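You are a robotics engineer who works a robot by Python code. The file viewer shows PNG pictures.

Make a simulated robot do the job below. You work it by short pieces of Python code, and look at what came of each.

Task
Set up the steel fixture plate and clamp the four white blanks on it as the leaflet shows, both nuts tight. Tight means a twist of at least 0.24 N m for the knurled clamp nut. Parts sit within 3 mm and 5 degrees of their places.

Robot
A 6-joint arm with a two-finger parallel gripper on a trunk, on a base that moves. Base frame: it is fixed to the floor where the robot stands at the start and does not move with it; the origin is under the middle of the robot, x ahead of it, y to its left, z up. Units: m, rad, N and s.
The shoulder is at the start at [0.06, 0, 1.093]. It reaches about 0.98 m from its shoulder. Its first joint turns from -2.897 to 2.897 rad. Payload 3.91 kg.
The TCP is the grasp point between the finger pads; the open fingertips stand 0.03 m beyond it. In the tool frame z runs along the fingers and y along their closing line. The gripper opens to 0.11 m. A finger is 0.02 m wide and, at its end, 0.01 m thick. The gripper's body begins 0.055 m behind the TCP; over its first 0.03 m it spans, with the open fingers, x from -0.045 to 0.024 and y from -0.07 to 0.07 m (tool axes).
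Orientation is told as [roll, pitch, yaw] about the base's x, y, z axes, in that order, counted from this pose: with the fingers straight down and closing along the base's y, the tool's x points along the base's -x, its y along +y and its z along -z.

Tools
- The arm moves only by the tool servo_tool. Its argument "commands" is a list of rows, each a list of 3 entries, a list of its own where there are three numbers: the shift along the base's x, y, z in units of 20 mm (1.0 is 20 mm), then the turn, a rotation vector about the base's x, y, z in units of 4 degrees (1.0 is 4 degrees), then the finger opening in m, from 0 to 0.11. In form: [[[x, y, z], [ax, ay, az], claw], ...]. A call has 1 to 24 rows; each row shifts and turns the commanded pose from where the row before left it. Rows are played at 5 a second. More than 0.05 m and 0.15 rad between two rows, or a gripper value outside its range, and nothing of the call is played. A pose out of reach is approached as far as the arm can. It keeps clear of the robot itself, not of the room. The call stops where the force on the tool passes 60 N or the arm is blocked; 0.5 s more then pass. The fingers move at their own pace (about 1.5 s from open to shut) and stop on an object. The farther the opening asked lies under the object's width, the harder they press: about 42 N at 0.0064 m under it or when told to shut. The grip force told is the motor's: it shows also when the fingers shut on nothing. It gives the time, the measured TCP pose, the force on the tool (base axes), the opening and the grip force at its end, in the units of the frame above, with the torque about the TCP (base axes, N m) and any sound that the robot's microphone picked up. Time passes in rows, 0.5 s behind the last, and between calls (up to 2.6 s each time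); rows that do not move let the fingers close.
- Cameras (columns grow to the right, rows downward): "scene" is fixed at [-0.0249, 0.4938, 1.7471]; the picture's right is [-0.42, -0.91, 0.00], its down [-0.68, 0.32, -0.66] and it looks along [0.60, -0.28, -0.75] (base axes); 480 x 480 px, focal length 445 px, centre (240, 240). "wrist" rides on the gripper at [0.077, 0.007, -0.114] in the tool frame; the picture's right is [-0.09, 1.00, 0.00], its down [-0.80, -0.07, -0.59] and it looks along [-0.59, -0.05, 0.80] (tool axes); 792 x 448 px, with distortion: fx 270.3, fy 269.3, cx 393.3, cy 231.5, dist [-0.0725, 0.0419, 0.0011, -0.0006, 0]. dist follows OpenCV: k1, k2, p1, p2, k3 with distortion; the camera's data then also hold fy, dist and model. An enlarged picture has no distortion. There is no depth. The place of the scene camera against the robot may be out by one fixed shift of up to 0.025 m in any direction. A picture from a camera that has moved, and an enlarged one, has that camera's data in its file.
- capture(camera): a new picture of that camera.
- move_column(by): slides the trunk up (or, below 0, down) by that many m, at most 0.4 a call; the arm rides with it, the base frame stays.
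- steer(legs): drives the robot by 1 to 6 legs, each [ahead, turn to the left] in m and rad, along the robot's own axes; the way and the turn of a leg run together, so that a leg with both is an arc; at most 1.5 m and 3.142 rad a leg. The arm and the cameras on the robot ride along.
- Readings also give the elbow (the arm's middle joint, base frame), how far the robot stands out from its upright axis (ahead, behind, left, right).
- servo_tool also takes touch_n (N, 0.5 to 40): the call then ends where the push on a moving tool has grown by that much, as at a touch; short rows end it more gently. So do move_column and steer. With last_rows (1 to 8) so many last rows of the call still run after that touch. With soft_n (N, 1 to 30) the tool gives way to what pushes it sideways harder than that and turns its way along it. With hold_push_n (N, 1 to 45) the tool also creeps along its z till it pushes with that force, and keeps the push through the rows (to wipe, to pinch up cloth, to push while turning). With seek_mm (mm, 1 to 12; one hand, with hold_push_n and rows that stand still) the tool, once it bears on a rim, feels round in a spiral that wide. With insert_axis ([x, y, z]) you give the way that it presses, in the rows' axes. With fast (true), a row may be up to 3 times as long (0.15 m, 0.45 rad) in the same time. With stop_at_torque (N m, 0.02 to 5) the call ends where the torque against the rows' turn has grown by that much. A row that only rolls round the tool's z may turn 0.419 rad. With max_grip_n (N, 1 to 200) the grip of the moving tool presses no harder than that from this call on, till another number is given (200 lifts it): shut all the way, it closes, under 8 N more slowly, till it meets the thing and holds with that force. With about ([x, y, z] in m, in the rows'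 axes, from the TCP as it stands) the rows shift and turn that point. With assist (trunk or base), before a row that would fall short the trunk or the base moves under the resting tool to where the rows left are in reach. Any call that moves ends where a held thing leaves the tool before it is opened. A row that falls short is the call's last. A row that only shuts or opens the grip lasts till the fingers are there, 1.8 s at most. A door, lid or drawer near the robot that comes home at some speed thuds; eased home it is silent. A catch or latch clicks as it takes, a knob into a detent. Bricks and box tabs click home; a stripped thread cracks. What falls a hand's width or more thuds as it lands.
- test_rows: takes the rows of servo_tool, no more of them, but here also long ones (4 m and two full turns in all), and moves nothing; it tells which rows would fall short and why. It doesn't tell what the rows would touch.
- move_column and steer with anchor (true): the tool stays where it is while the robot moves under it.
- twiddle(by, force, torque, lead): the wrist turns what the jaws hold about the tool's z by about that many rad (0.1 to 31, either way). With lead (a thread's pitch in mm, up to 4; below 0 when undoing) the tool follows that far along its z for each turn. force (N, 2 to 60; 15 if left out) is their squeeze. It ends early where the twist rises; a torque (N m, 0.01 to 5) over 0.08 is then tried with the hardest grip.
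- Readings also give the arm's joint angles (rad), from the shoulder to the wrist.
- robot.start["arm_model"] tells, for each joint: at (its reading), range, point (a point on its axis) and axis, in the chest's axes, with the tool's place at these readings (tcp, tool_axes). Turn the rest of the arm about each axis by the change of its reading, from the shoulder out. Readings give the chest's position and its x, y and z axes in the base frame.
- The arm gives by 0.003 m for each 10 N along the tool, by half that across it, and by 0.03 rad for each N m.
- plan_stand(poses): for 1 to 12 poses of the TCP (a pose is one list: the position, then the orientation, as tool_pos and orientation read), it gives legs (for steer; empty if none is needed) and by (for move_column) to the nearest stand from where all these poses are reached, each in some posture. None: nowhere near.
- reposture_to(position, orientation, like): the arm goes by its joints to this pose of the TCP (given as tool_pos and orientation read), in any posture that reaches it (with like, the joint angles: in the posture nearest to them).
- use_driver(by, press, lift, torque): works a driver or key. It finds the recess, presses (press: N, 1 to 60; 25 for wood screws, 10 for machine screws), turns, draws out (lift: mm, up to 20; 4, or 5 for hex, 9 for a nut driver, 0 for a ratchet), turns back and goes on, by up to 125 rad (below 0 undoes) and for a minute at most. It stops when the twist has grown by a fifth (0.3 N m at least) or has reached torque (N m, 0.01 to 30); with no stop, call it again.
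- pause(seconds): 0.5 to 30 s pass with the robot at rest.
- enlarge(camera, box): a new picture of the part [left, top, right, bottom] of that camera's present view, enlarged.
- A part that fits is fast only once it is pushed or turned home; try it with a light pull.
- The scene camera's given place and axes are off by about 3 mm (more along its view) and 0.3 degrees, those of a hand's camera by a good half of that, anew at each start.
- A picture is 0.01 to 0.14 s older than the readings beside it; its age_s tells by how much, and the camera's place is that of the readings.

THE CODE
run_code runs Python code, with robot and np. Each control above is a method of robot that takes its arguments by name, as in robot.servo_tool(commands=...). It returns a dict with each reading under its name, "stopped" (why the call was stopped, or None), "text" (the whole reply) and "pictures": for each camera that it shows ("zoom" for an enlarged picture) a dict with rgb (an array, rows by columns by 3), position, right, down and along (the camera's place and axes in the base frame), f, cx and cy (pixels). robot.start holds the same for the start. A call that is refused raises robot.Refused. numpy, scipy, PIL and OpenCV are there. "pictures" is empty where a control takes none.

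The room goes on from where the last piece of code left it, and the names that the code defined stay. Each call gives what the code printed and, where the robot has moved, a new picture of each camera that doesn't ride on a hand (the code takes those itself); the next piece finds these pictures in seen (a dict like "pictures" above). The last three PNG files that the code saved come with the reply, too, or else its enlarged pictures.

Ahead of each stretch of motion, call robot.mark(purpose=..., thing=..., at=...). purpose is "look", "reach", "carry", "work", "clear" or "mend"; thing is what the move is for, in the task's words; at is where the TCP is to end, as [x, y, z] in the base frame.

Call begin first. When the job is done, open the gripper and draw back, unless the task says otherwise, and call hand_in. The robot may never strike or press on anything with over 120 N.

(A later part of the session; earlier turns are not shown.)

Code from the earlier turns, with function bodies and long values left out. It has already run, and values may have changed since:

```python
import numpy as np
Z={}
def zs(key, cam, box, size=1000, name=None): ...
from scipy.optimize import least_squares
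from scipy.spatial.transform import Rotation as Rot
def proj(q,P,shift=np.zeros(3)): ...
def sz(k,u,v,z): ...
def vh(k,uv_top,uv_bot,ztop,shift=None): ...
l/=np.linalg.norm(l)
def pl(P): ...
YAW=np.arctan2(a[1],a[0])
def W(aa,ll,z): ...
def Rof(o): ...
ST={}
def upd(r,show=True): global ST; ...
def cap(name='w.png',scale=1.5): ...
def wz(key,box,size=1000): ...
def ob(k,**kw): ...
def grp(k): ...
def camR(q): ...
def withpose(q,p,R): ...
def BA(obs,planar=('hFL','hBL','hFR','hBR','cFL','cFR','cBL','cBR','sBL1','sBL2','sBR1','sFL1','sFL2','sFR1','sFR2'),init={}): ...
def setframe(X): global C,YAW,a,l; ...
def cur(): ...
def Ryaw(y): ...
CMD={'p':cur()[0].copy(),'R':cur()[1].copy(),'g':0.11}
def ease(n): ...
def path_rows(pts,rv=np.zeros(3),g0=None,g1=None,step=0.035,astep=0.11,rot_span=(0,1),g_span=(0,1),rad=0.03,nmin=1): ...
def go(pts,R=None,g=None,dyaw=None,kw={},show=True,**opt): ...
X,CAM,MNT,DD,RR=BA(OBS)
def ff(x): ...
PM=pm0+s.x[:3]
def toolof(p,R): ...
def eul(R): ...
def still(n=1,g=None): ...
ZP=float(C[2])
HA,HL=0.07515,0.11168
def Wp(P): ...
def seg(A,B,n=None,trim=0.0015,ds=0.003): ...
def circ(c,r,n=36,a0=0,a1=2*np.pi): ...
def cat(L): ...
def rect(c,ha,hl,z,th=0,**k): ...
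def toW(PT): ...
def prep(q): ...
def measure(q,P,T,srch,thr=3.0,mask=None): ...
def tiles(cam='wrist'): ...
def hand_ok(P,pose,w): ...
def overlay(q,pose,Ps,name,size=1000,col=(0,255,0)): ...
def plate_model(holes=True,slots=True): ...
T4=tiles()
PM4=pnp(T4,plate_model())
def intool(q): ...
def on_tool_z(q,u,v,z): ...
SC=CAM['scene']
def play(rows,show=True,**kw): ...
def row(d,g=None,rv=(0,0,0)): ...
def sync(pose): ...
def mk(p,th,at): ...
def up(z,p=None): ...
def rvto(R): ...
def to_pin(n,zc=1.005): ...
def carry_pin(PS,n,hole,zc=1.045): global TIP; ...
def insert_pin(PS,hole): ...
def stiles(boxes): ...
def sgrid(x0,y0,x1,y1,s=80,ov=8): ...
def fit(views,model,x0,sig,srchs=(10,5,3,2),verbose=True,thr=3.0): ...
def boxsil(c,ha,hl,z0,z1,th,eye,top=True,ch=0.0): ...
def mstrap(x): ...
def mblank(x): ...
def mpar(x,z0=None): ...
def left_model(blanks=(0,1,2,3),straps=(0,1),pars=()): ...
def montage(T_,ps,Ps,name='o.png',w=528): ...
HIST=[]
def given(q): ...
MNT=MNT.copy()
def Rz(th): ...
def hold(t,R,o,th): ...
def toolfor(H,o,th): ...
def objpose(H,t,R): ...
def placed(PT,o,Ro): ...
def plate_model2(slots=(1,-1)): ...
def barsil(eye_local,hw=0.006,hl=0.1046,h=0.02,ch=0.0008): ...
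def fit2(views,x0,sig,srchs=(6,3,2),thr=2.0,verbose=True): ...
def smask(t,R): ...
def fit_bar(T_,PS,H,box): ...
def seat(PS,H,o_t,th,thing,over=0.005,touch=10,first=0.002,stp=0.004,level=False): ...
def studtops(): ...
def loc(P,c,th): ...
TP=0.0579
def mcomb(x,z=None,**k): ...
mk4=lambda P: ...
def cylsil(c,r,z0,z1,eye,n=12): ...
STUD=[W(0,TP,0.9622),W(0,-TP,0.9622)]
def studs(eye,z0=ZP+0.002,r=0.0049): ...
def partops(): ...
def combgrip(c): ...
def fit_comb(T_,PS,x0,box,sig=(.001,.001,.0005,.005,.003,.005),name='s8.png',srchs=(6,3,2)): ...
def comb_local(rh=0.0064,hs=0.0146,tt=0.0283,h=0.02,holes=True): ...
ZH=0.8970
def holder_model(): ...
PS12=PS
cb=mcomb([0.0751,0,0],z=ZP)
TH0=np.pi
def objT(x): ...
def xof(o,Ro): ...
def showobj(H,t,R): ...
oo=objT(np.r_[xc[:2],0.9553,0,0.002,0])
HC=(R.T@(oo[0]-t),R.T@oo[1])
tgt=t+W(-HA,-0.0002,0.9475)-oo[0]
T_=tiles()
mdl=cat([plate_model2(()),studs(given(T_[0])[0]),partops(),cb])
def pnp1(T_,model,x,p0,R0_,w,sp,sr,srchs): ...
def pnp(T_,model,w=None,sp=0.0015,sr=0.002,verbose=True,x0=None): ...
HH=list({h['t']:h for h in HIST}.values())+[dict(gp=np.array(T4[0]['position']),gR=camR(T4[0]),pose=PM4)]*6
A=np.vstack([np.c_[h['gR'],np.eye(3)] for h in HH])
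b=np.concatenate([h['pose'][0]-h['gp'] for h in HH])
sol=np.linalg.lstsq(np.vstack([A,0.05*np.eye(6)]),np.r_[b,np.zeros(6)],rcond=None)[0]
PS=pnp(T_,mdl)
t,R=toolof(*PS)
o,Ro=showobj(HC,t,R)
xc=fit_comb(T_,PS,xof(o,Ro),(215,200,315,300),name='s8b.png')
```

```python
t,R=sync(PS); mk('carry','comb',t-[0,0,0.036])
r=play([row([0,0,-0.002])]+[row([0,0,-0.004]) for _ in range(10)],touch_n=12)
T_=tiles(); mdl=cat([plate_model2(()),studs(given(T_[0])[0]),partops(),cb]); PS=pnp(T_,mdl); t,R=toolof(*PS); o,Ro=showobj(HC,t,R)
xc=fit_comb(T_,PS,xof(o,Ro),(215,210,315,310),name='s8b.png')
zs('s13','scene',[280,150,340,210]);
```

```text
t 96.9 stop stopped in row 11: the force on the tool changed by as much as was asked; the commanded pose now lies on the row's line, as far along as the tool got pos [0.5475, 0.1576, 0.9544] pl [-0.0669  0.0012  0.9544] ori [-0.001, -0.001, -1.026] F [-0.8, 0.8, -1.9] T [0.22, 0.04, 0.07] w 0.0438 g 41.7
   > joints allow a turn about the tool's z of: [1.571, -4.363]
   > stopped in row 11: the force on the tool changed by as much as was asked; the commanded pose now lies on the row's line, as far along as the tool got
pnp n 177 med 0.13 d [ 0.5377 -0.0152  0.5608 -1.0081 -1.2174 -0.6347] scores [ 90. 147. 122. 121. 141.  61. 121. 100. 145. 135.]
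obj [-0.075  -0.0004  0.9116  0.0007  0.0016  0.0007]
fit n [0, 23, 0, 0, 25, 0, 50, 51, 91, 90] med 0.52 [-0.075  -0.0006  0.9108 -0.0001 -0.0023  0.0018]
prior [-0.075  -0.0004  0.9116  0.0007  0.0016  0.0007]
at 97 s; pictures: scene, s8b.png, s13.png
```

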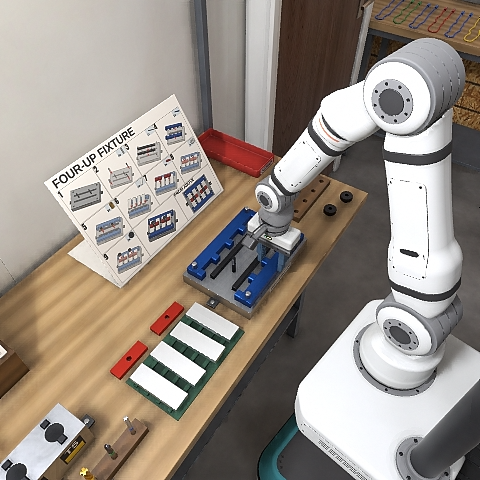

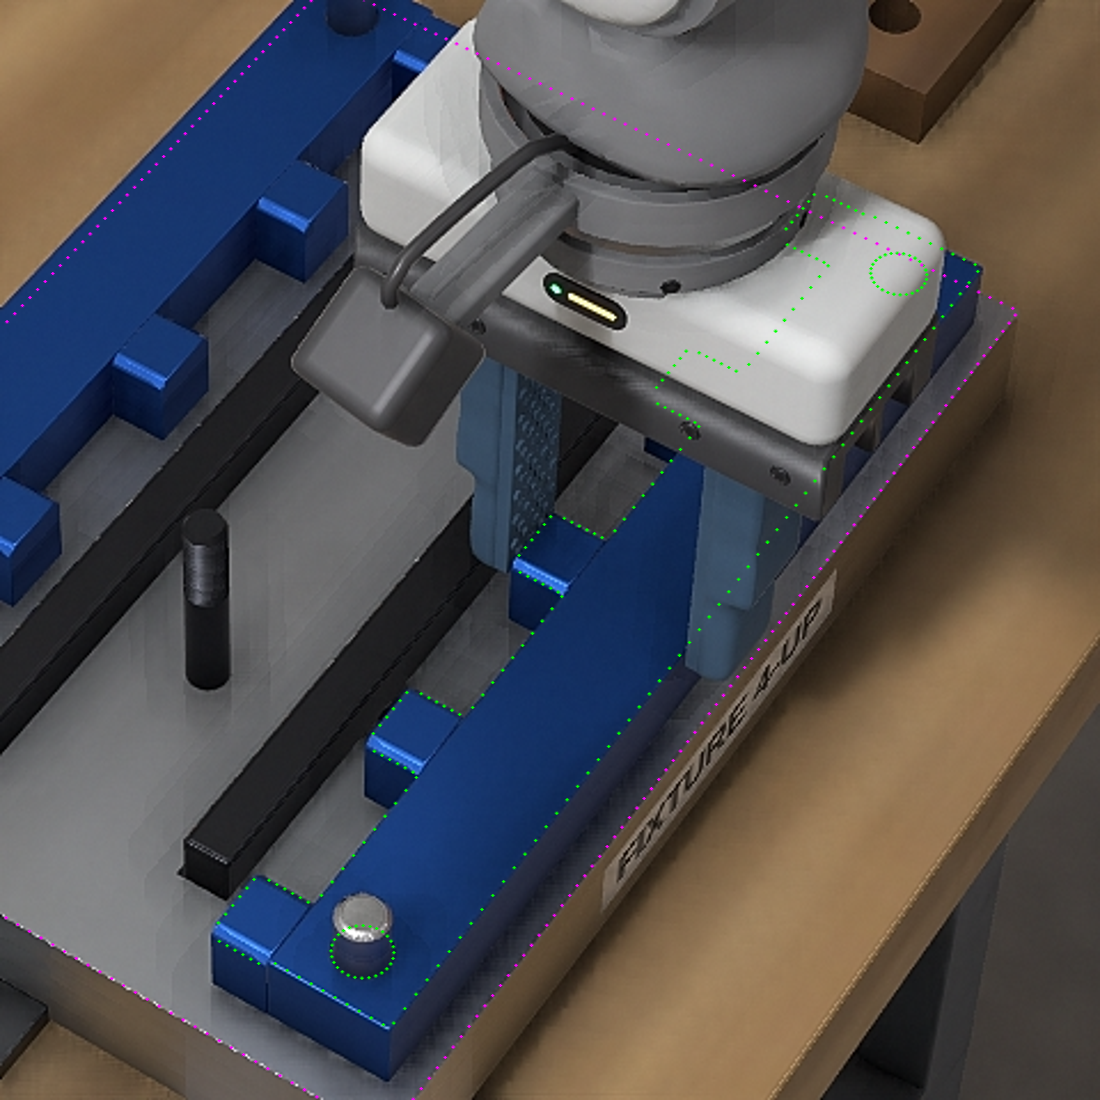

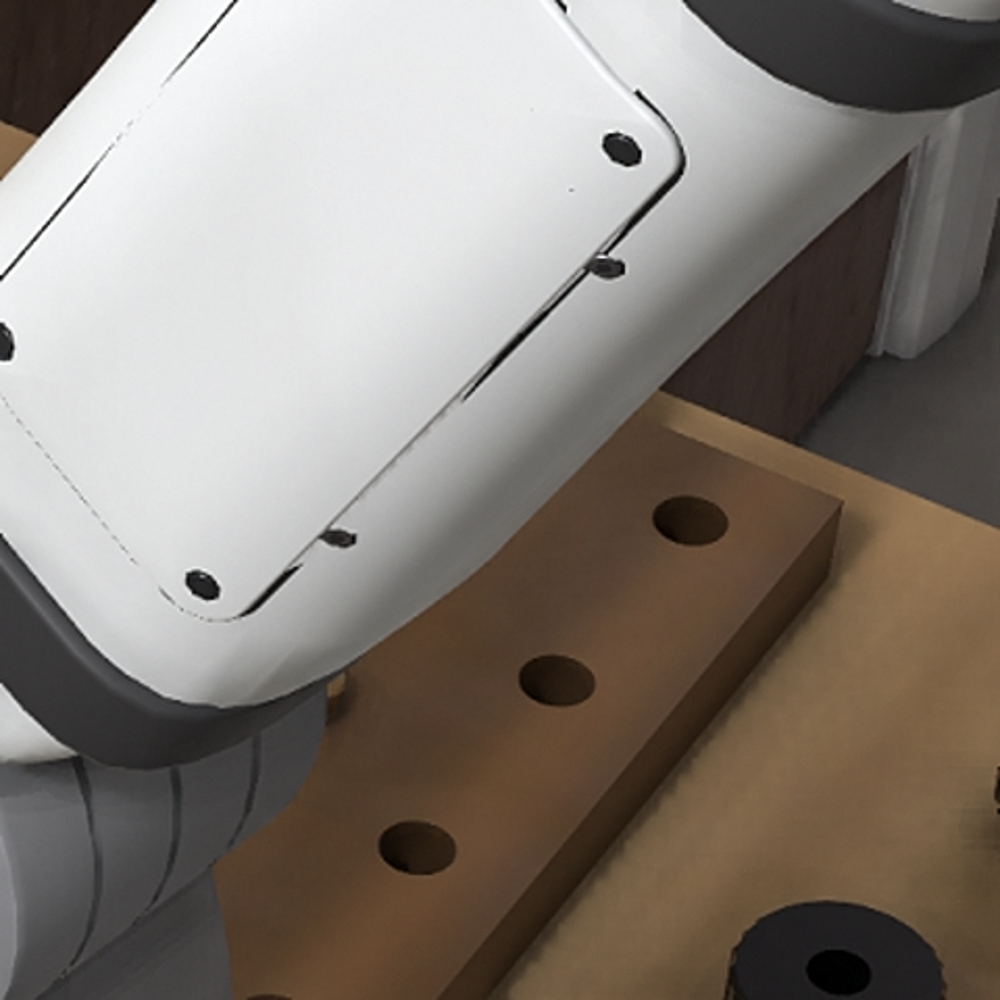

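```python
TH0=0
def msl(x): return cat([circ(W(x[0],x[1],x[2]),x[3],40),circ(W(x[0],x[1],x[2]-0.0006),x[4],40)])
v1=[(Z['s0b'],SC),(Z['w2d'],CAM[grp('w2a')]),(Z['w1d'],CAM[grp('w1a')]),(Z['w12b'],PS12)]
SL=[]
for n in ('sl1','sl2'):
    c=pl(X[n]); SL.append(fit(v1 if n=='sl1' else v1[:3],msl,[c[0],c[1],0.921,0.0058,0.0084],[.001,.001,.001,.001,.001],srchs=(5,3,2)))
overlay(Z['w12b'],PS12,[msl(SL[0])[0],circ(W(SL[0][0],SL[0][1],ZH),SL[0][4],40)[0]],'o.png')
overlay(Z['s0b'],SC,[np.vstack([msl(s)[0] for s in SL]),np.vstack([circ(W(s[0],s[1],ZH),s[4],40)[0] for s in SL])],'o2.png')
eye=PS[0]
def mst(x): return cat([cylsil(W(x[0],x[1],0),x[2],ZP+0.002,0.94,eye),circ(W(x[0],x[1],x[3]),x[4],24),circ(W(x[0],x[1],x[3]-0.001),x[2],24)])
xs=fit([(q,PS) for q in T_],mst,[0,TP,0.0049,0.9622,0.004],[.0003,.0003,.001,.002,.001],srchs=(4,2))
overlay(T_[1],PS,mst(xs)[0],'o3.png');
```

```text
fit n 173 med 0.48 [ 0.0235 -0.3236  0.921   0.0055  0.0082]
fit n 140 med 0.35 [ 0.0143 -0.3748  0.9208  0.0054  0.0082]
fit n 64 med 0.07 [0.     0.0579 0.0049 0.9627 0.0038]
at 97 s; pictures: o.png, o2.png, o3.png
```

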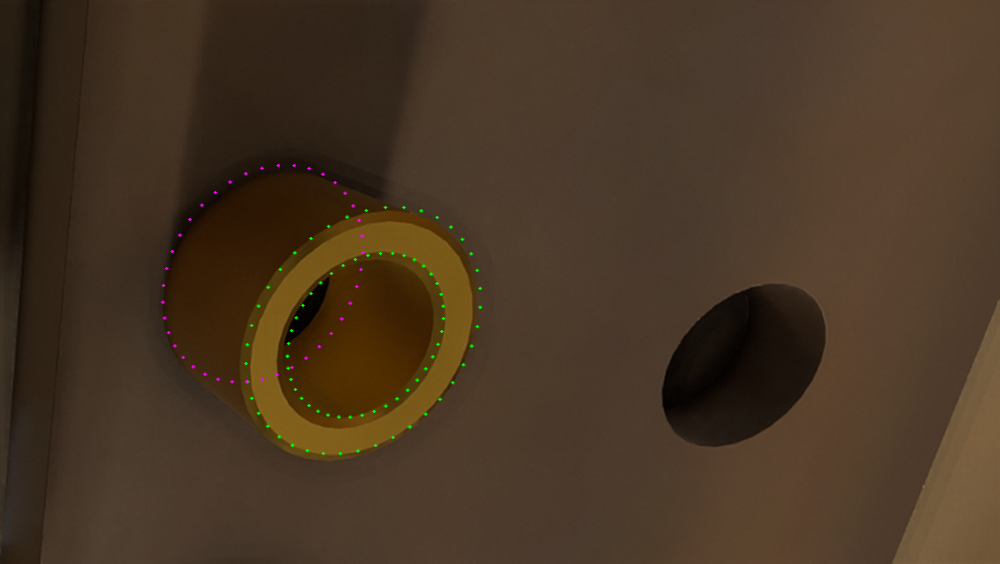

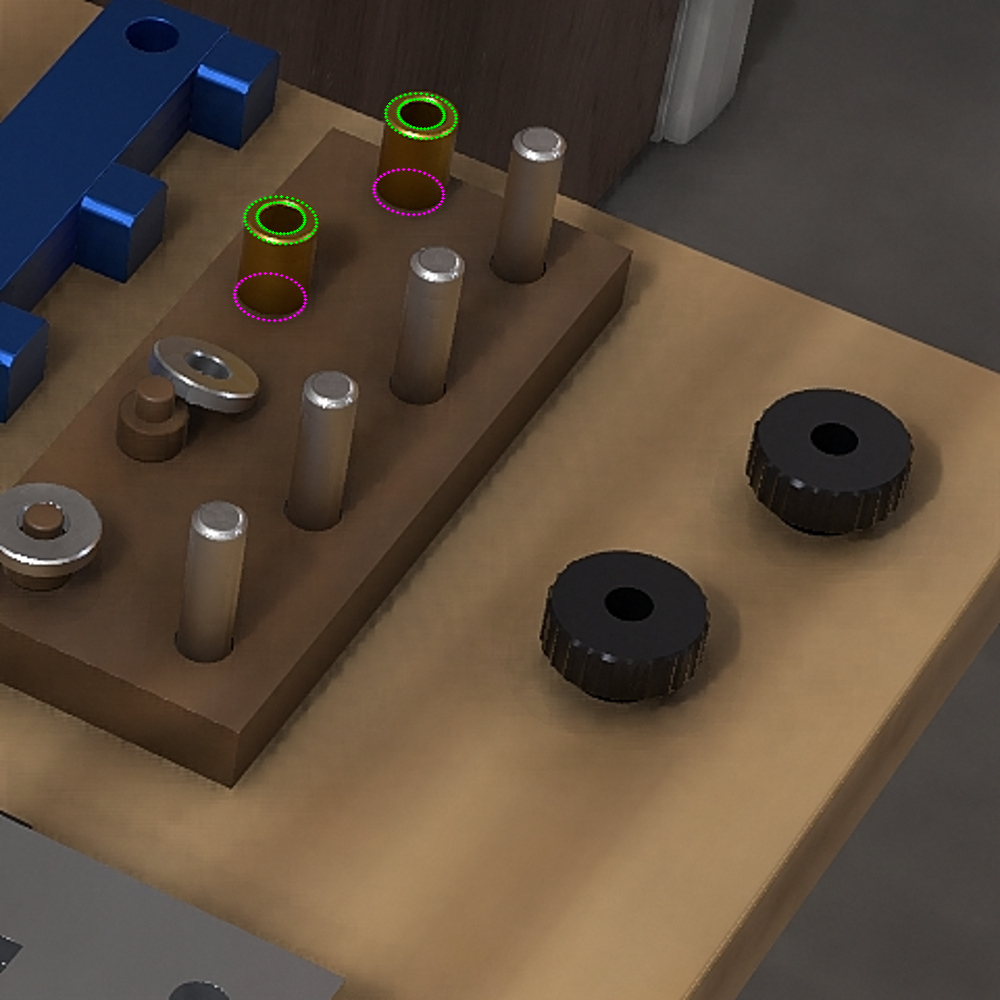

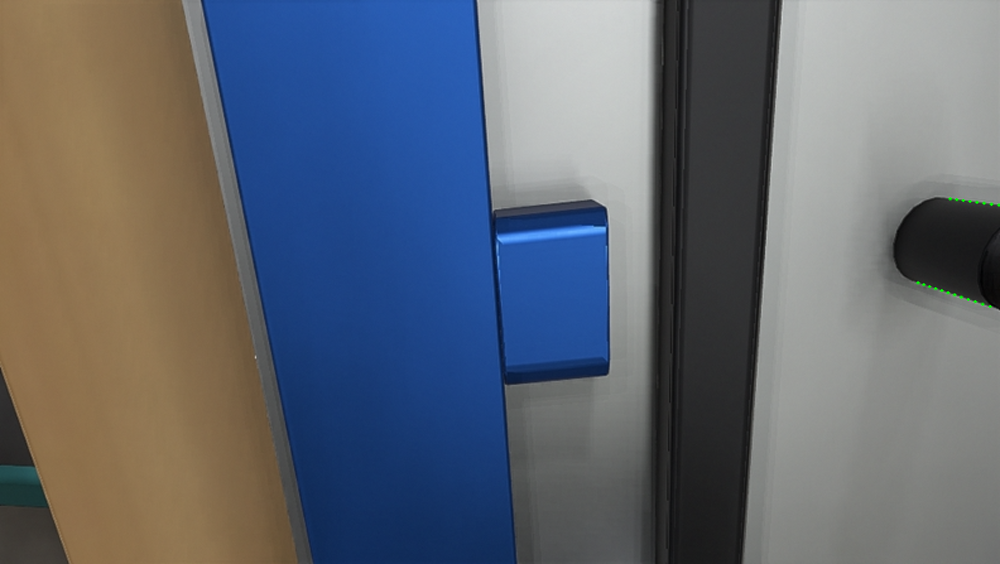

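```python
sync(PS)
mk('clear','comb',up(CMD['p'][2]+0.03))
play(still(1,0.053),show=False)
s=SL[0]; tgt=W(s[0],s[1],0.940); mk('reach','brass sleeve',tgt); Rt=Ryaw(YAW-np.pi/2)
go([up(1.005),up(1.005,tgt),tgt],R=Rt,g=0.034,g0=0.053,g_span=(0.2,0.5),step=0.03,rad=0.03,rot_span=(0.2,0.8))
T_=tiles(); mdl=cat([holder_model(),msl(SL[1]),msl(SL[0])]); PS=pnp(T_,mdl); t,R=toolof(*PS); print(pl(t),eul(R)-[0,0,YAW-np.pi/2],'tgt in tool',R.T@(tgt-t))
montage(T_,PS,mdl[0]); q=wz('ws',[326,150,458,225]); overlay(q,PS,mdl[0],'ws.png');
```

```text
t 100.8 stop None pos [0.7899, -0.0688, 0.9389] pl [ 0.0242 -0.3177  0.9389] ori [-0.003, 0.001, -1.024] F [1.0, -0.1, -0.6] T [0.0, 0.02, -0.03] w 0.0334 g 0.1
   > joints allow a turn about the tool's z of: [2.094, -3.84]
pnp n 139 med 0.22 d [-0.1165 -0.3154 -0.7089 -0.3369 -0.128  -0.8361] scores [ 79.  97.  79.  81. 111.  76.  88. 101.  92.  97.]
[ 0.023  -0.3211  0.937 ] [-0.0016  0.0014  0.0021] tgt in tool [-0.0025  0.0006 -0.0031]
at 101 s; pictures: scene, o.png, ws.png
```

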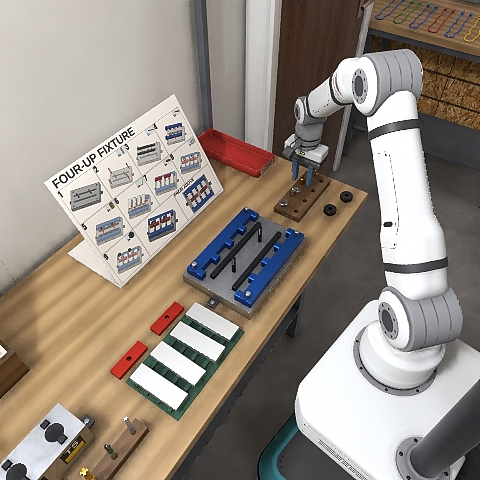

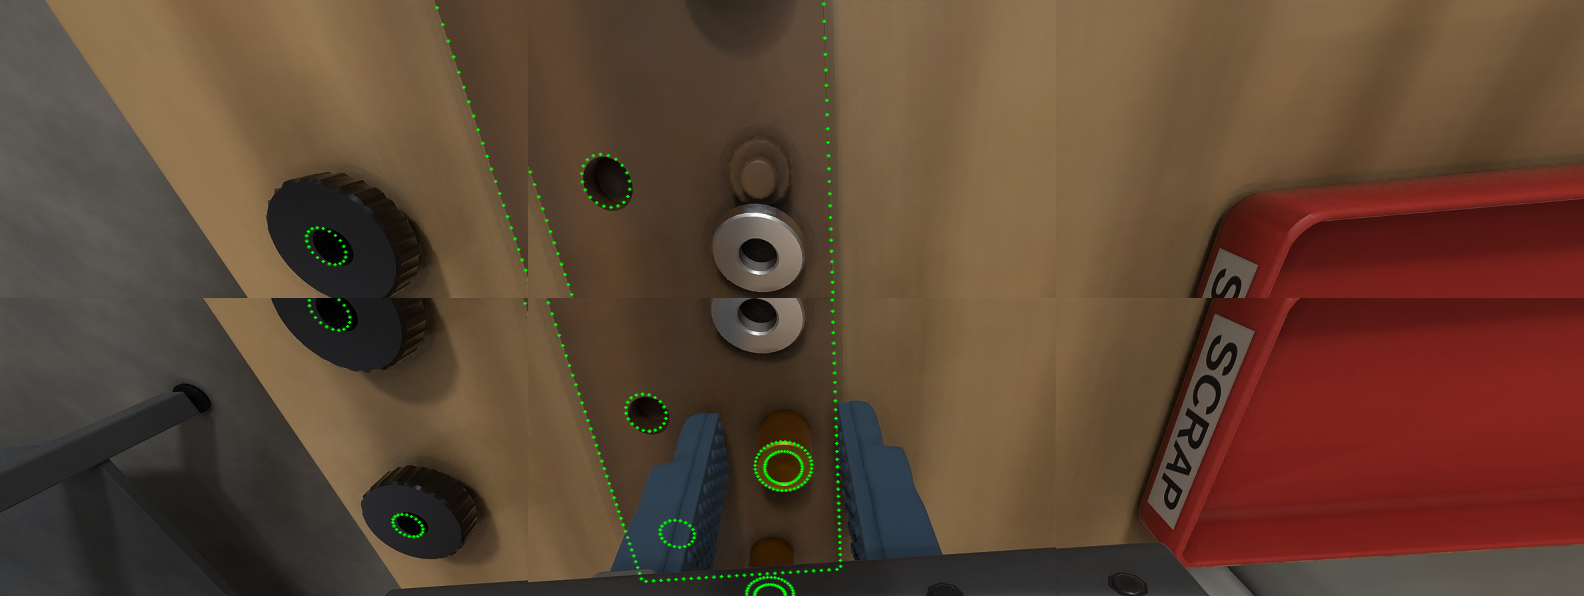

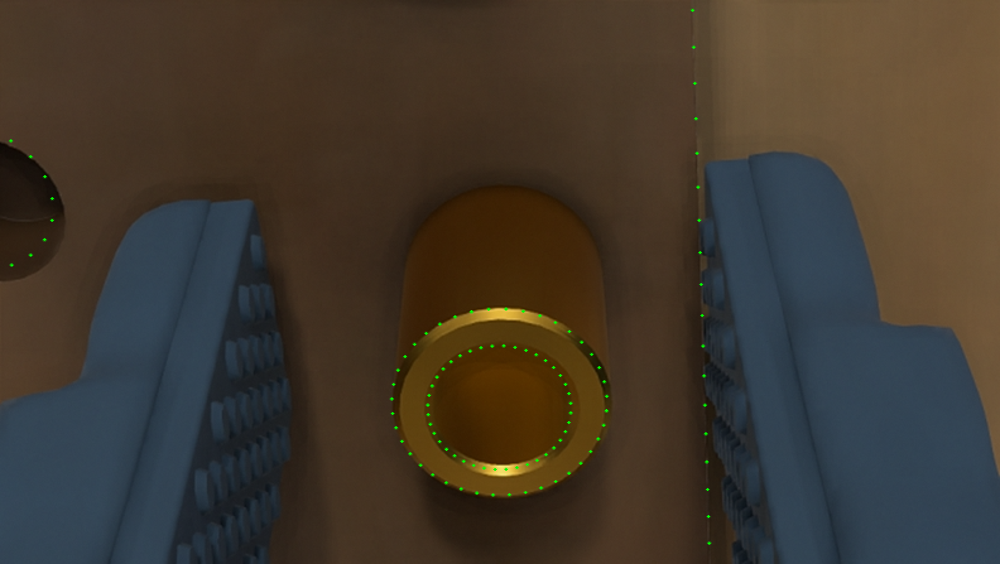

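```python
t,R=sync(PS); d=R@np.array([-0.0022,0.0006,-0.001]); mk('reach','brass sleeve',t+d)
play([row(d),row([0,0,0]),row([0,0,0],0.0)])
HS=0.023
tgt=up(0.9627+0.006+HS+0.017,STUD[1]); mk('carry','brass sleeve',tgt)
go([up(1.022),up(1.022,tgt),tgt],R=Ryaw(YAW),step=0.028,rad=0.03,rot_span=(0.12,0.92))
cf=mcomb([-0.0751,-0.0003,np.pi],z=ZP)
def fixture(eye,z0=ZP+0.002): return cat([plate_model2(()),studs(eye,z0),partops(),cb,cf])
T_=tiles(); mdl=fixture(given(T_[0])[0]); PS=pnp(T_,mdl); t,R=toolof(*PS); print(pl(t),eul(R)-[0,0,YAW],'stud in tool',R.T@(up(0.9627,STUD[1])-t))
montage(T_,PS,mdl[0]); q=wz('ws',[326,140,458,215]); q=zs('ss','scene',[235,185,285,235])
def ring_model(x,ro,ri,h,eye,ch=0.0006):
    c=W(x[0],x[1],x[2]); e=np.arctan2(*(eye-c)[1::-1])
    return cat([circ(c+[0,0,h],ri,36),circ(c+[0,0,h-ch],ro,18,e+np.pi/2,e+3*np.pi/2),circ(c+[0,0,ch],ro,24,e-np.pi/2,e+np.pi/2),cylsil(c,ro,c[2],c[2]+h,eye,10)])
x0=pl(t+R@np.array([0,0,0.017+HS]))
overlay(Z['ws'],PS,[ring_model(x0,0.00815,0.0057,HS,PS[0])[0],mdl[0]],'ws.png'); overlay(Z['ss'],SC,[ring_model(x0,0.00815,0.0057,HS,SC[0])[0],studs(SC[0])[0]],'ss.png');
```

```text
t 102.1 stop None pos [0.7915, -0.0714, 0.9423] pl [ 0.0242 -0.3207  0.9423] ori [-0.001, -0.001, -1.024] F [-0.7, -0.1, -0.1] T [-0.02, 0.01, 0.0] w 0.0158 g 41.8
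   > mean force: [0.03, 0.12, -0.22]
   > joints allow a turn about the tool's z of: [2.094, -3.84]
t 106.3 stop None pos [0.6368, 0.1434, 1.0134] pl [ 0.0023 -0.0569  1.0134] ori [0.005, -0.001, 0.538] F [-0.7, 0.1, -0.2] T [-0.03, 0.01, 0.07] w 0.0158 g 42.1
   > joints allow a turn about the tool's z of: [3.316, -2.618]
pnp n 447 med 0.38 d [-0.1801  0.5315  0.1936 -0.2087 -1.794   0.0103] scores [300. 305. 140. 312. 293. 282. 303. 282. 309. 297.]
[ 0.0002 -0.059   1.0132] [ 0.003  -0.0021 -0.0034] stud in tool [0.0004 0.0009 0.0505]
at 106 s; pictures: scene, o.png, ws.png, ss.png
```

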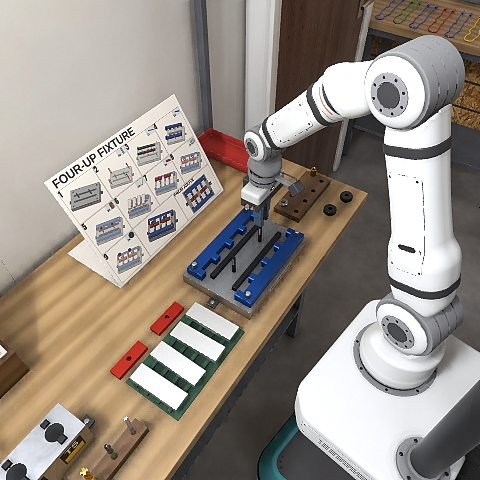

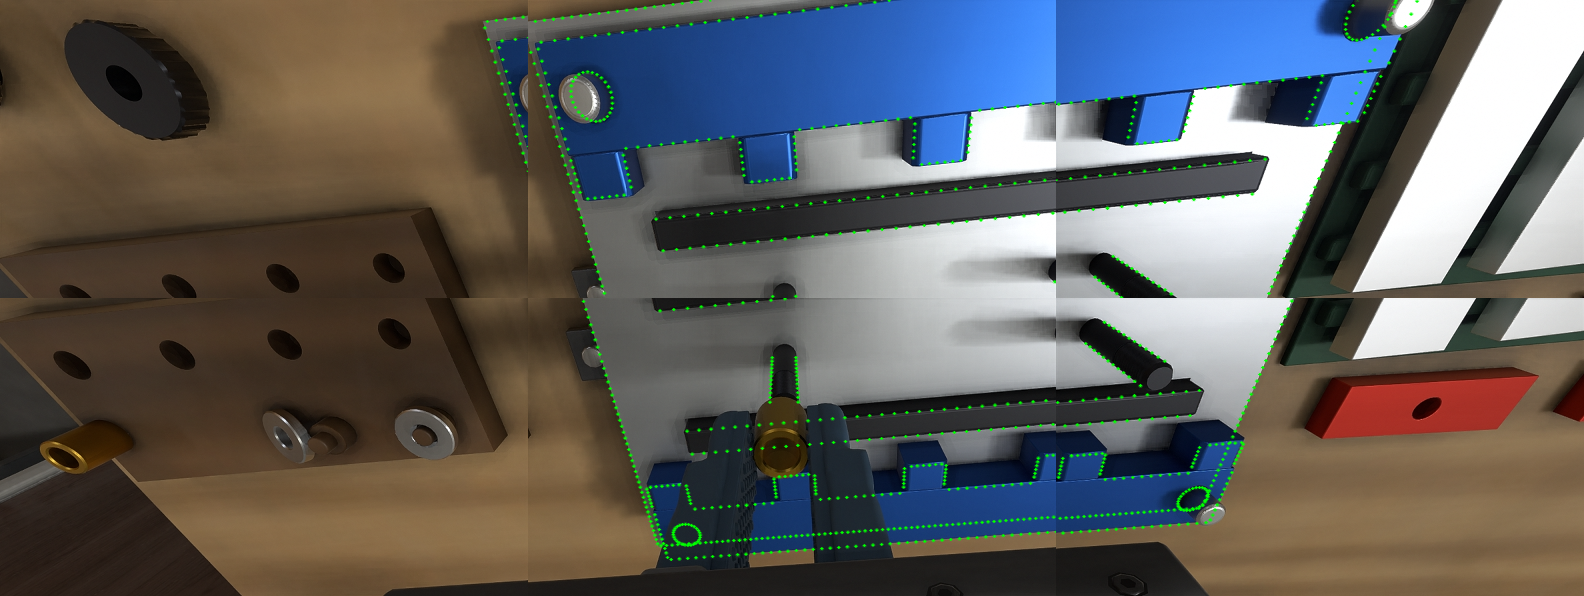

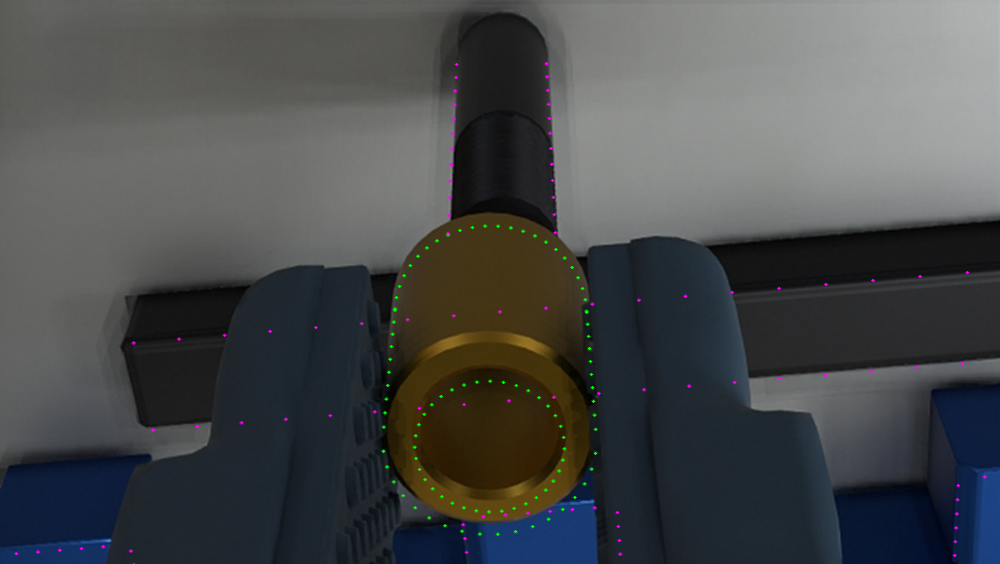

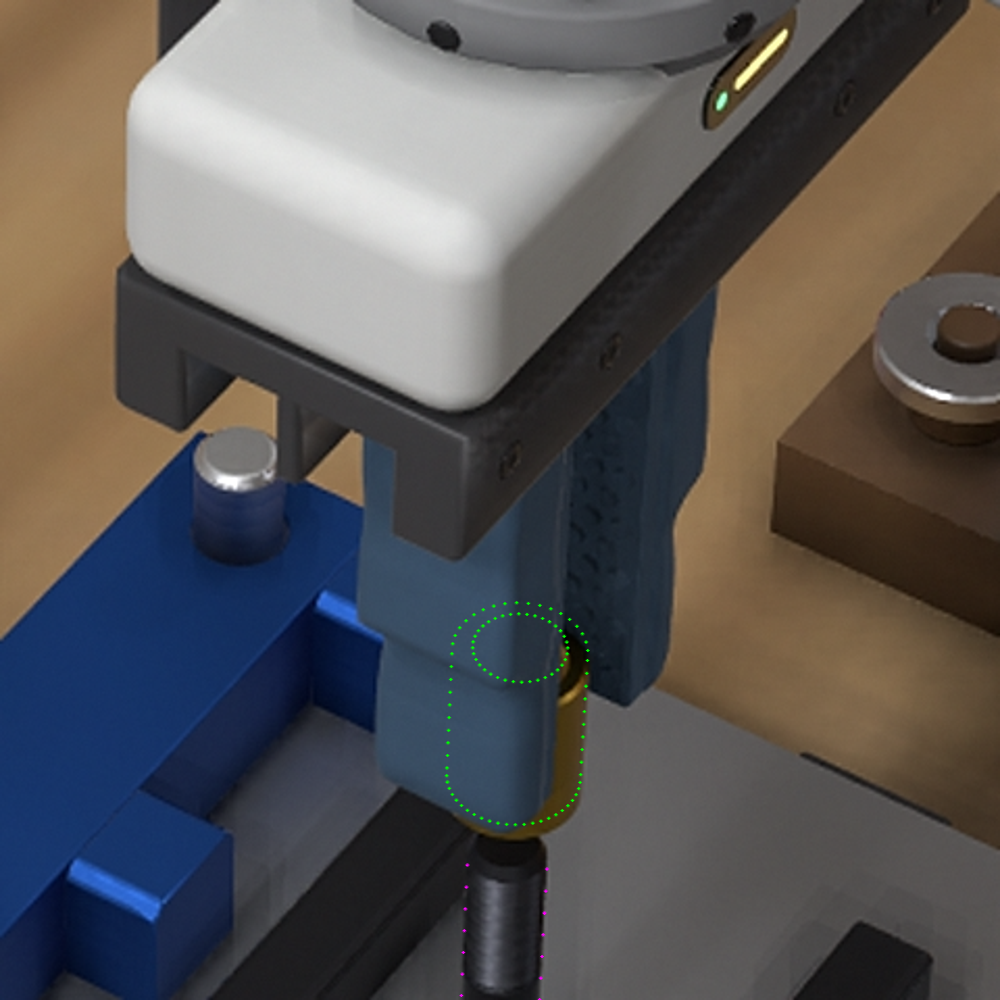

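```python
def fit_ring(PS,x0,ro,ri,h,sig=(.001,.001,.002),wkey='ws',skey='ss',srchs=(12,6,3),extra=None):
    t,R=toolof(*PS); x0=np.array(x0,float)
    c=np.zeros(3); 
    def loc(eye):
        P,T=ring_model(x0,ro,ri,h,eye); Rw=Rz(YAW); return (P-W(*x0))@Rw,T@Rw
    views=[(Z[wkey],PS,loc(PS[0]),lambda P:hand_ok(P,PS,ST['gripper_width']+0.003)),(Z[skey],SC,loc(SC[0]),smask(t,R))]
    x=fit2(views,np.r_[x0,0,0,0],list(sig)+[0.003,0.003,1e-4],srchs=srchs)
    overlay(Z[wkey],PS,[placed(views[0][2],*objT(x))[0],studs(PS[0])[0]],wkey+'.png'); overlay(Z[skey],SC,[placed(views[1][2],*objT(x))[0],studs(SC[0])[0]],skey+'.png')
    print('in tool',R.T@(W(*x[:3])-t))
    return x
x0=pl(t+R@np.array([0,0,0.0195+HS])); print(x0)
xr=fit_ring(PS,x0,0.00805,0.0057,HS)
```

```text
[ 0.0003 -0.0589  0.9707]
fit n [40, 18] med 0.44 [-0.     -0.0589  0.9711  0.0001  0.0011 -0.    ]
in tool [ 0.0004 -0.0001  0.0421]
at 106 s; pictures: ws.png, ss.png
```

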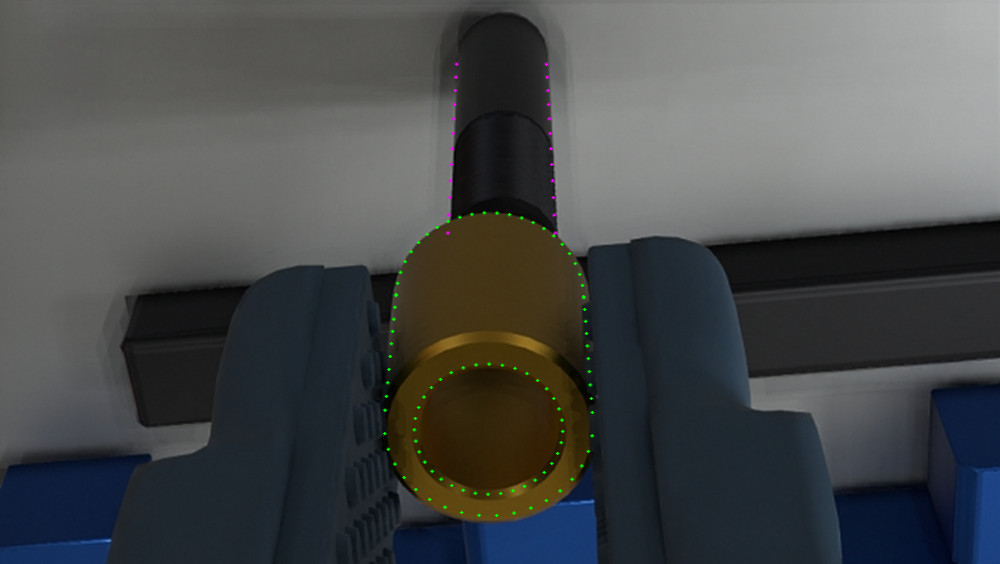

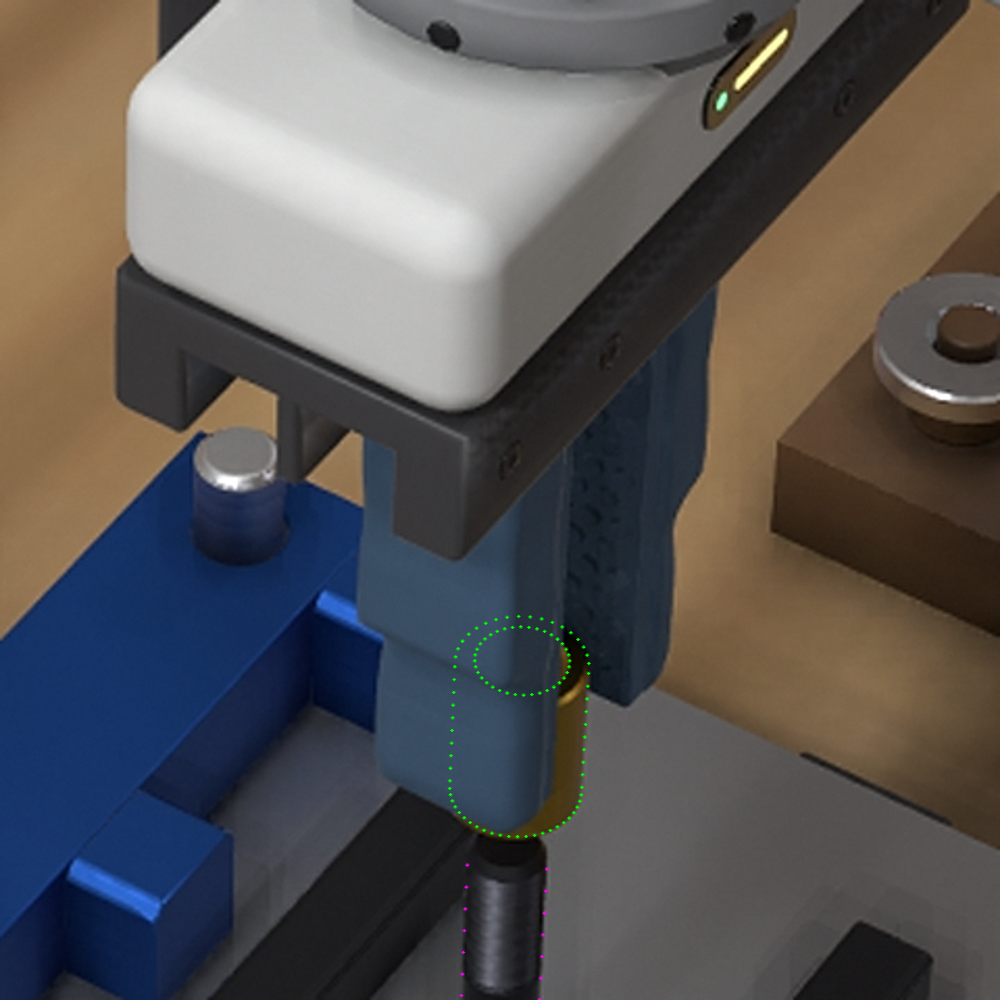

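```python
def drop_on(PS,xr,stud,zend,thing,touch=10,over=0.005,stp=0.005):
    t,R=sync(PS); d=up(zend,stud)-W(*xr[:3]); print('d',d); mk('carry',thing,t+d)
    n=int(np.ceil((-d[2]-0.002+over)/stp))
    return play([row([d[0],d[1],-0.002])]+[row([0,0,-stp]) for _ in range(n)],touch_n=touch)
r=drop_on(PS,xr,STUD[1]+0.0001*l,ZP,'brass sleeve')
T_=tiles(); mdl=fixture(given(T_[0])[0],0.937); PS=pnp(T_,mdl); t,R=toolof(*PS); print('bottom',pl(t+R@[0.0004,0,0.0421]))
q=wz('ws',[326,140,458,215]); q=zs('ss','scene',[235,200,285,250])
```

```text
d [-0.0005  0.001  -0.0603]
t 109.8 stop stopped in row 14: the force on the tool changed by as much as was asked; the commanded pose now lies on the row's line, as far along as the tool got pos [0.6352, 0.1438, 0.9529] pl [ 0.0011 -0.0558  0.9529] ori [0.005, -0.001, 0.538] F [-0.6, 0.5, 0.9] T [-0.01, 0.02, 0.04] w 0.0158 g 42.4
   > joints allow a turn about the tool's z of: [3.316, -2.618]
   > stopped in row 14: the force on the tool changed by as much as was asked; the commanded pose now lies on the row's line, as far along as the tool got
pnp n 328 med 0.29 d [ 0.1369 -0.5971 -0.6268  1.0626 -0.3872 -0.7432] scores [193. 188. 182. 206. 250. 188. 235. 198. 189. 206.]
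bottom [ 0.     -0.0579  0.9108]
at 110 s; pictures: scene, ws.png, ss.png
```

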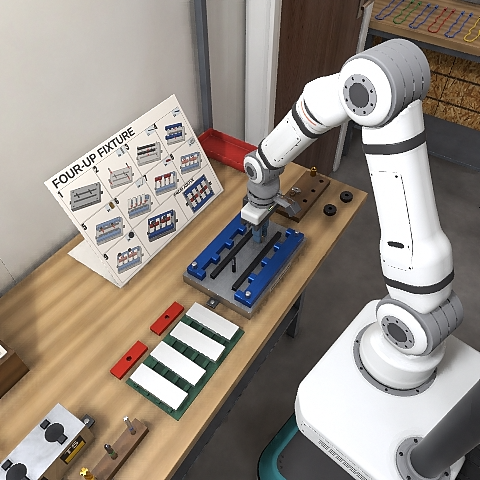

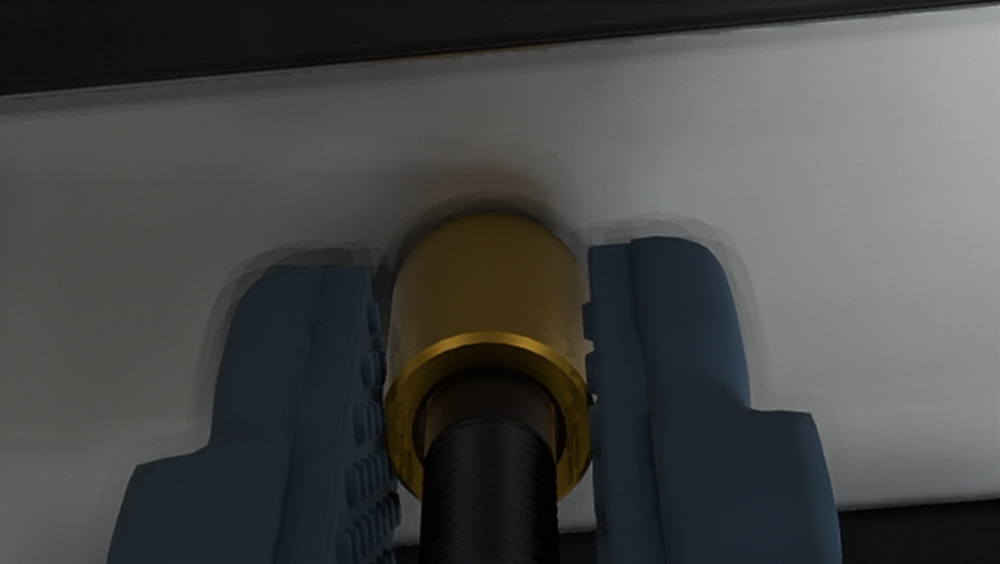

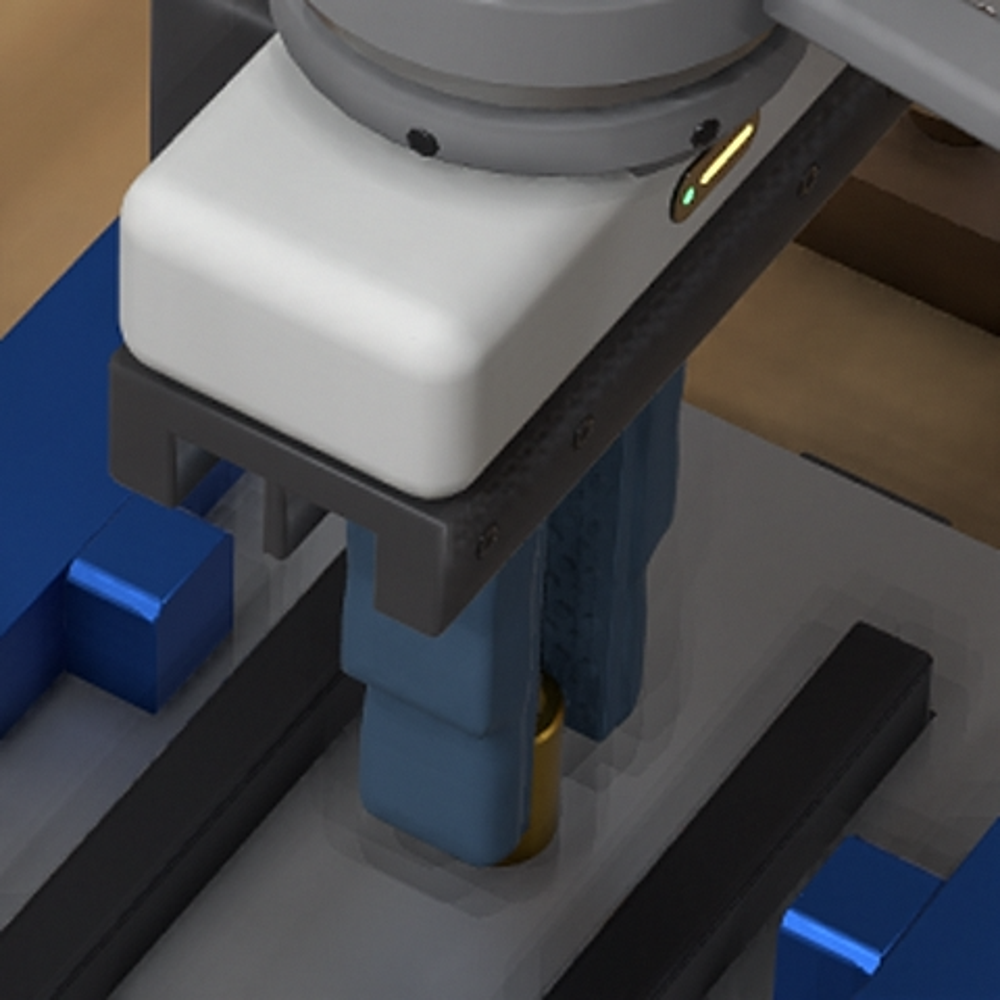

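```python
sync(PS)
mk('clear','brass sleeve',up(1.0))
play(still(1,0.034),show=False)
s=SL[1]; tgt=W(s[0],s[1],0.9405); mk('reach','brass sleeve',tgt); Rt=Ryaw(YAW)
go([up(1.025),up(1.015,tgt),tgt],R=Rt,step=0.032,rad=0.025,rot_span=(0.2,0.8))
T_=tiles(); mdl=cat([holder_model(),msl(SL[1]),plate_model2(())]); PS=pnp(T_,mdl); t,R=toolof(*PS); print(pl(t),eul(R)-[0,0,YAW],'tgt in tool',R.T@(tgt-t))
montage(T_,PS,mdl[0]); q=wz('ws',[326,150,458,225]); overlay(q,PS,mdl[0],'ws.png');
```

```text
t 113.7 stop None pos [0.8101, -0.1205, 0.9397] pl [ 0.0149 -0.3724  0.9397] ori [-0.003, 0.002, 0.539] F [0.4, 0.0, -0.3] T [0.02, -0.01, 0.01] w 0.0337 g 0.0
   > joints allow a turn about the tool's z of: [3.84, -2.094]
pnp n 189 med 0.17 d [ 1.365  -0.178  -0.4951  0.126   0.921   0.7449] scores [143. 144. 110. 143. 141. 108. 128. 163. 139. 148.]
[ 0.0136 -0.3755  0.9376] [-0.0026  0.004  -0.0034] tgt in tool [-0.0007  0.0007 -0.0029]
at 114 s; pictures: scene, o.png, ws.png
```

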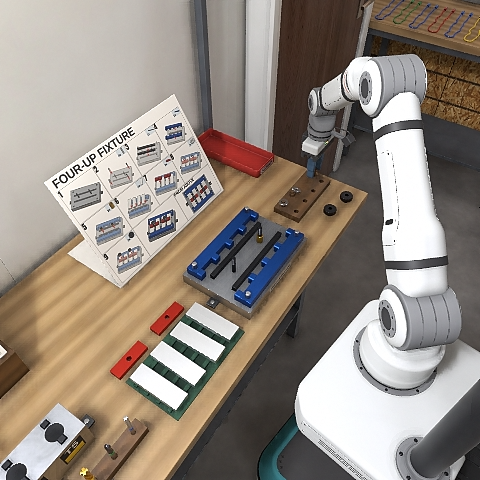

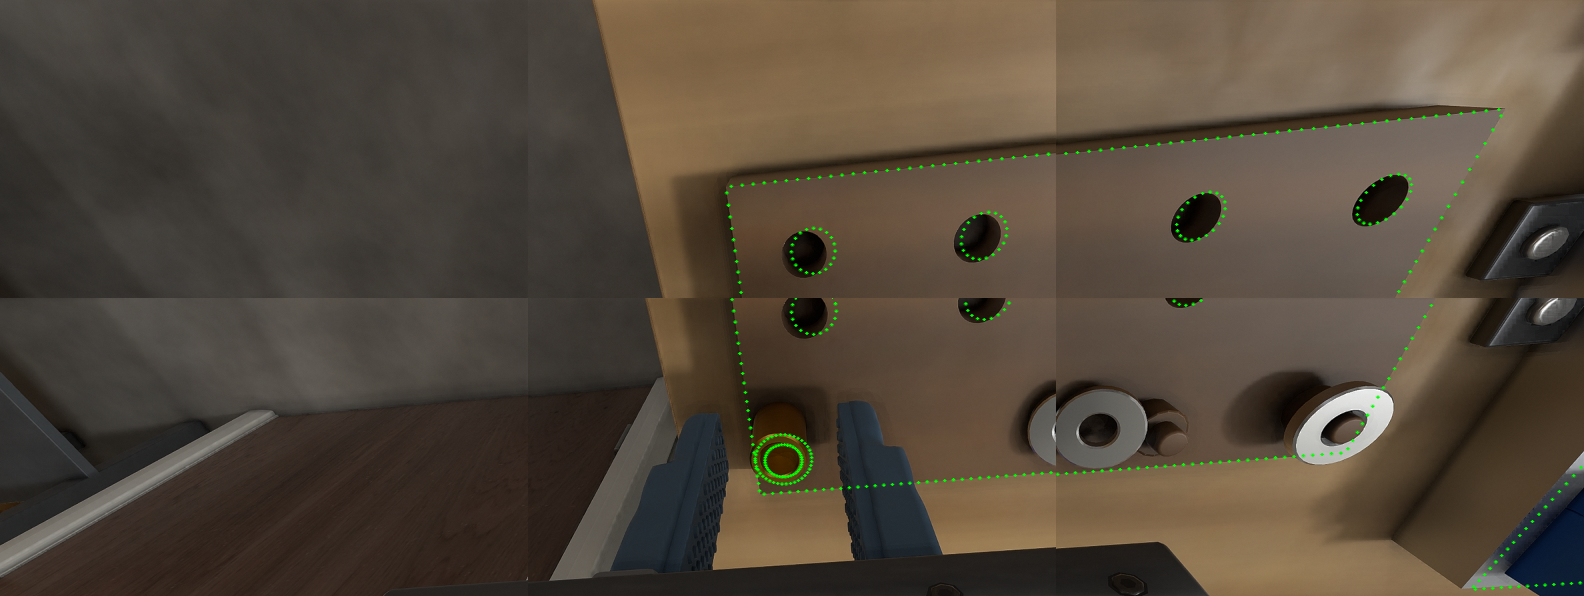

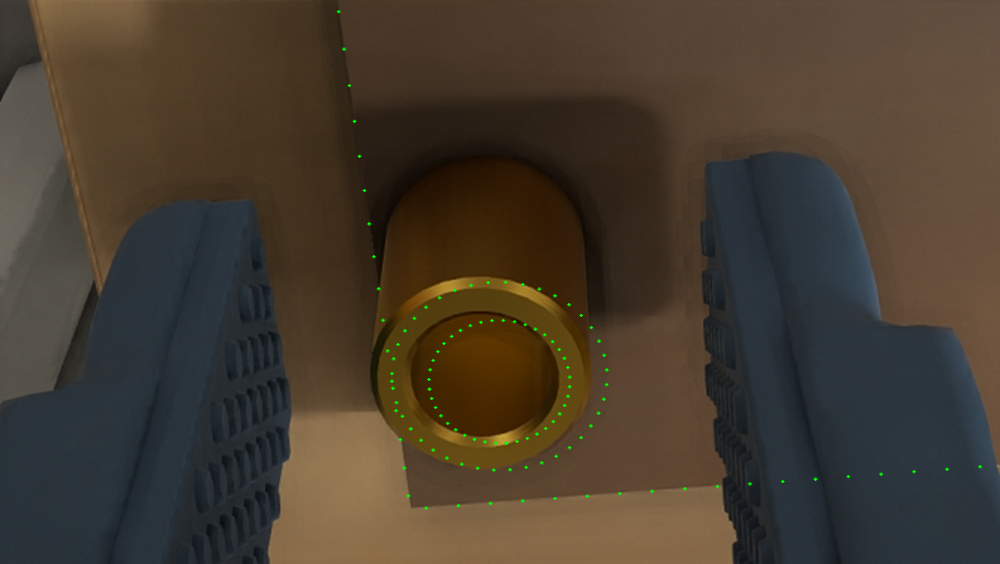

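```python
print(on_tool_z(Z['ws'],484,377,0.0172))
mk('reach','brass sleeve',CMD['p']); CMD['p'][2]=0.9394
play(still(1,0.0))
tgt=up(0.9627+0.006+0.040,STUD[0]); mk('carry','brass sleeve',tgt)
go([up(1.022),up(1.022,tgt),tgt],R=Ryaw(YAW),step=0.032,rad=0.03,rot_span=(0.12,0.92))
T_=tiles(); mdl=fixture(given(T_[0])[0],0.937); PS=pnp(T_,mdl); t,R=toolof(*PS); print(pl(t),eul(R)-[0,0,YAW],'stud in tool',R.T@(up(0.9627,STUD[0])-t))
q=wz('ws',[326,140,458,215]); q=zs('ss','scene',[208,215,258,265])
xr=fit_ring(PS,pl(t+R@np.array([0,0,0.040])),0.00805,0.0057,HS)
```

```text
[-0.0004 -0.0004  0.0172]
t 114.5 stop None pos [0.8101, -0.1204, 0.9397] pl [ 0.0149 -0.3723  0.9397] ori [-0.003, 0.002, 0.539] F [0.8, 0.2, -0.5] T [-0.03, -0.03, 0.03] w 0.0159 g 41.9
   > mean force: [-0.1, -0.03, 0.21]
   > joints allow a turn about the tool's z of: [3.84, -2.094]
t 118.9 stop None pos [0.5746, 0.2434, 1.0103] pl [0.0005 0.0608 1.0103] ori [-0.003, 0.002, 0.539] F [-0.2, 0.3, -0.2] T [0.0, -0.03, -0.01] w 0.0159 g 42.0
   > joints allow a turn about the tool's z of: [2.967, -2.967]
pnp n 554 med 0.35 d [-0.6394  0.2747  0.501   1.2391 -3.6168 -2.1725] scores [387. 385. 382. 382. 394. 383. 382. 388. 377. 378.]
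[-0.0006  0.0573  1.0111] [-0.0045 -0.0028 -0.004 ] stud in tool [-0.0005  0.0008  0.0484]
fit n [49, 19] med 0.56 [ 0.      0.0568  0.9705 -0.0013  0.0009  0.    ]
in tool [-0.0005 -0.0003  0.0406]
at 119 s; pictures: scene, ws.png, ss.png
```

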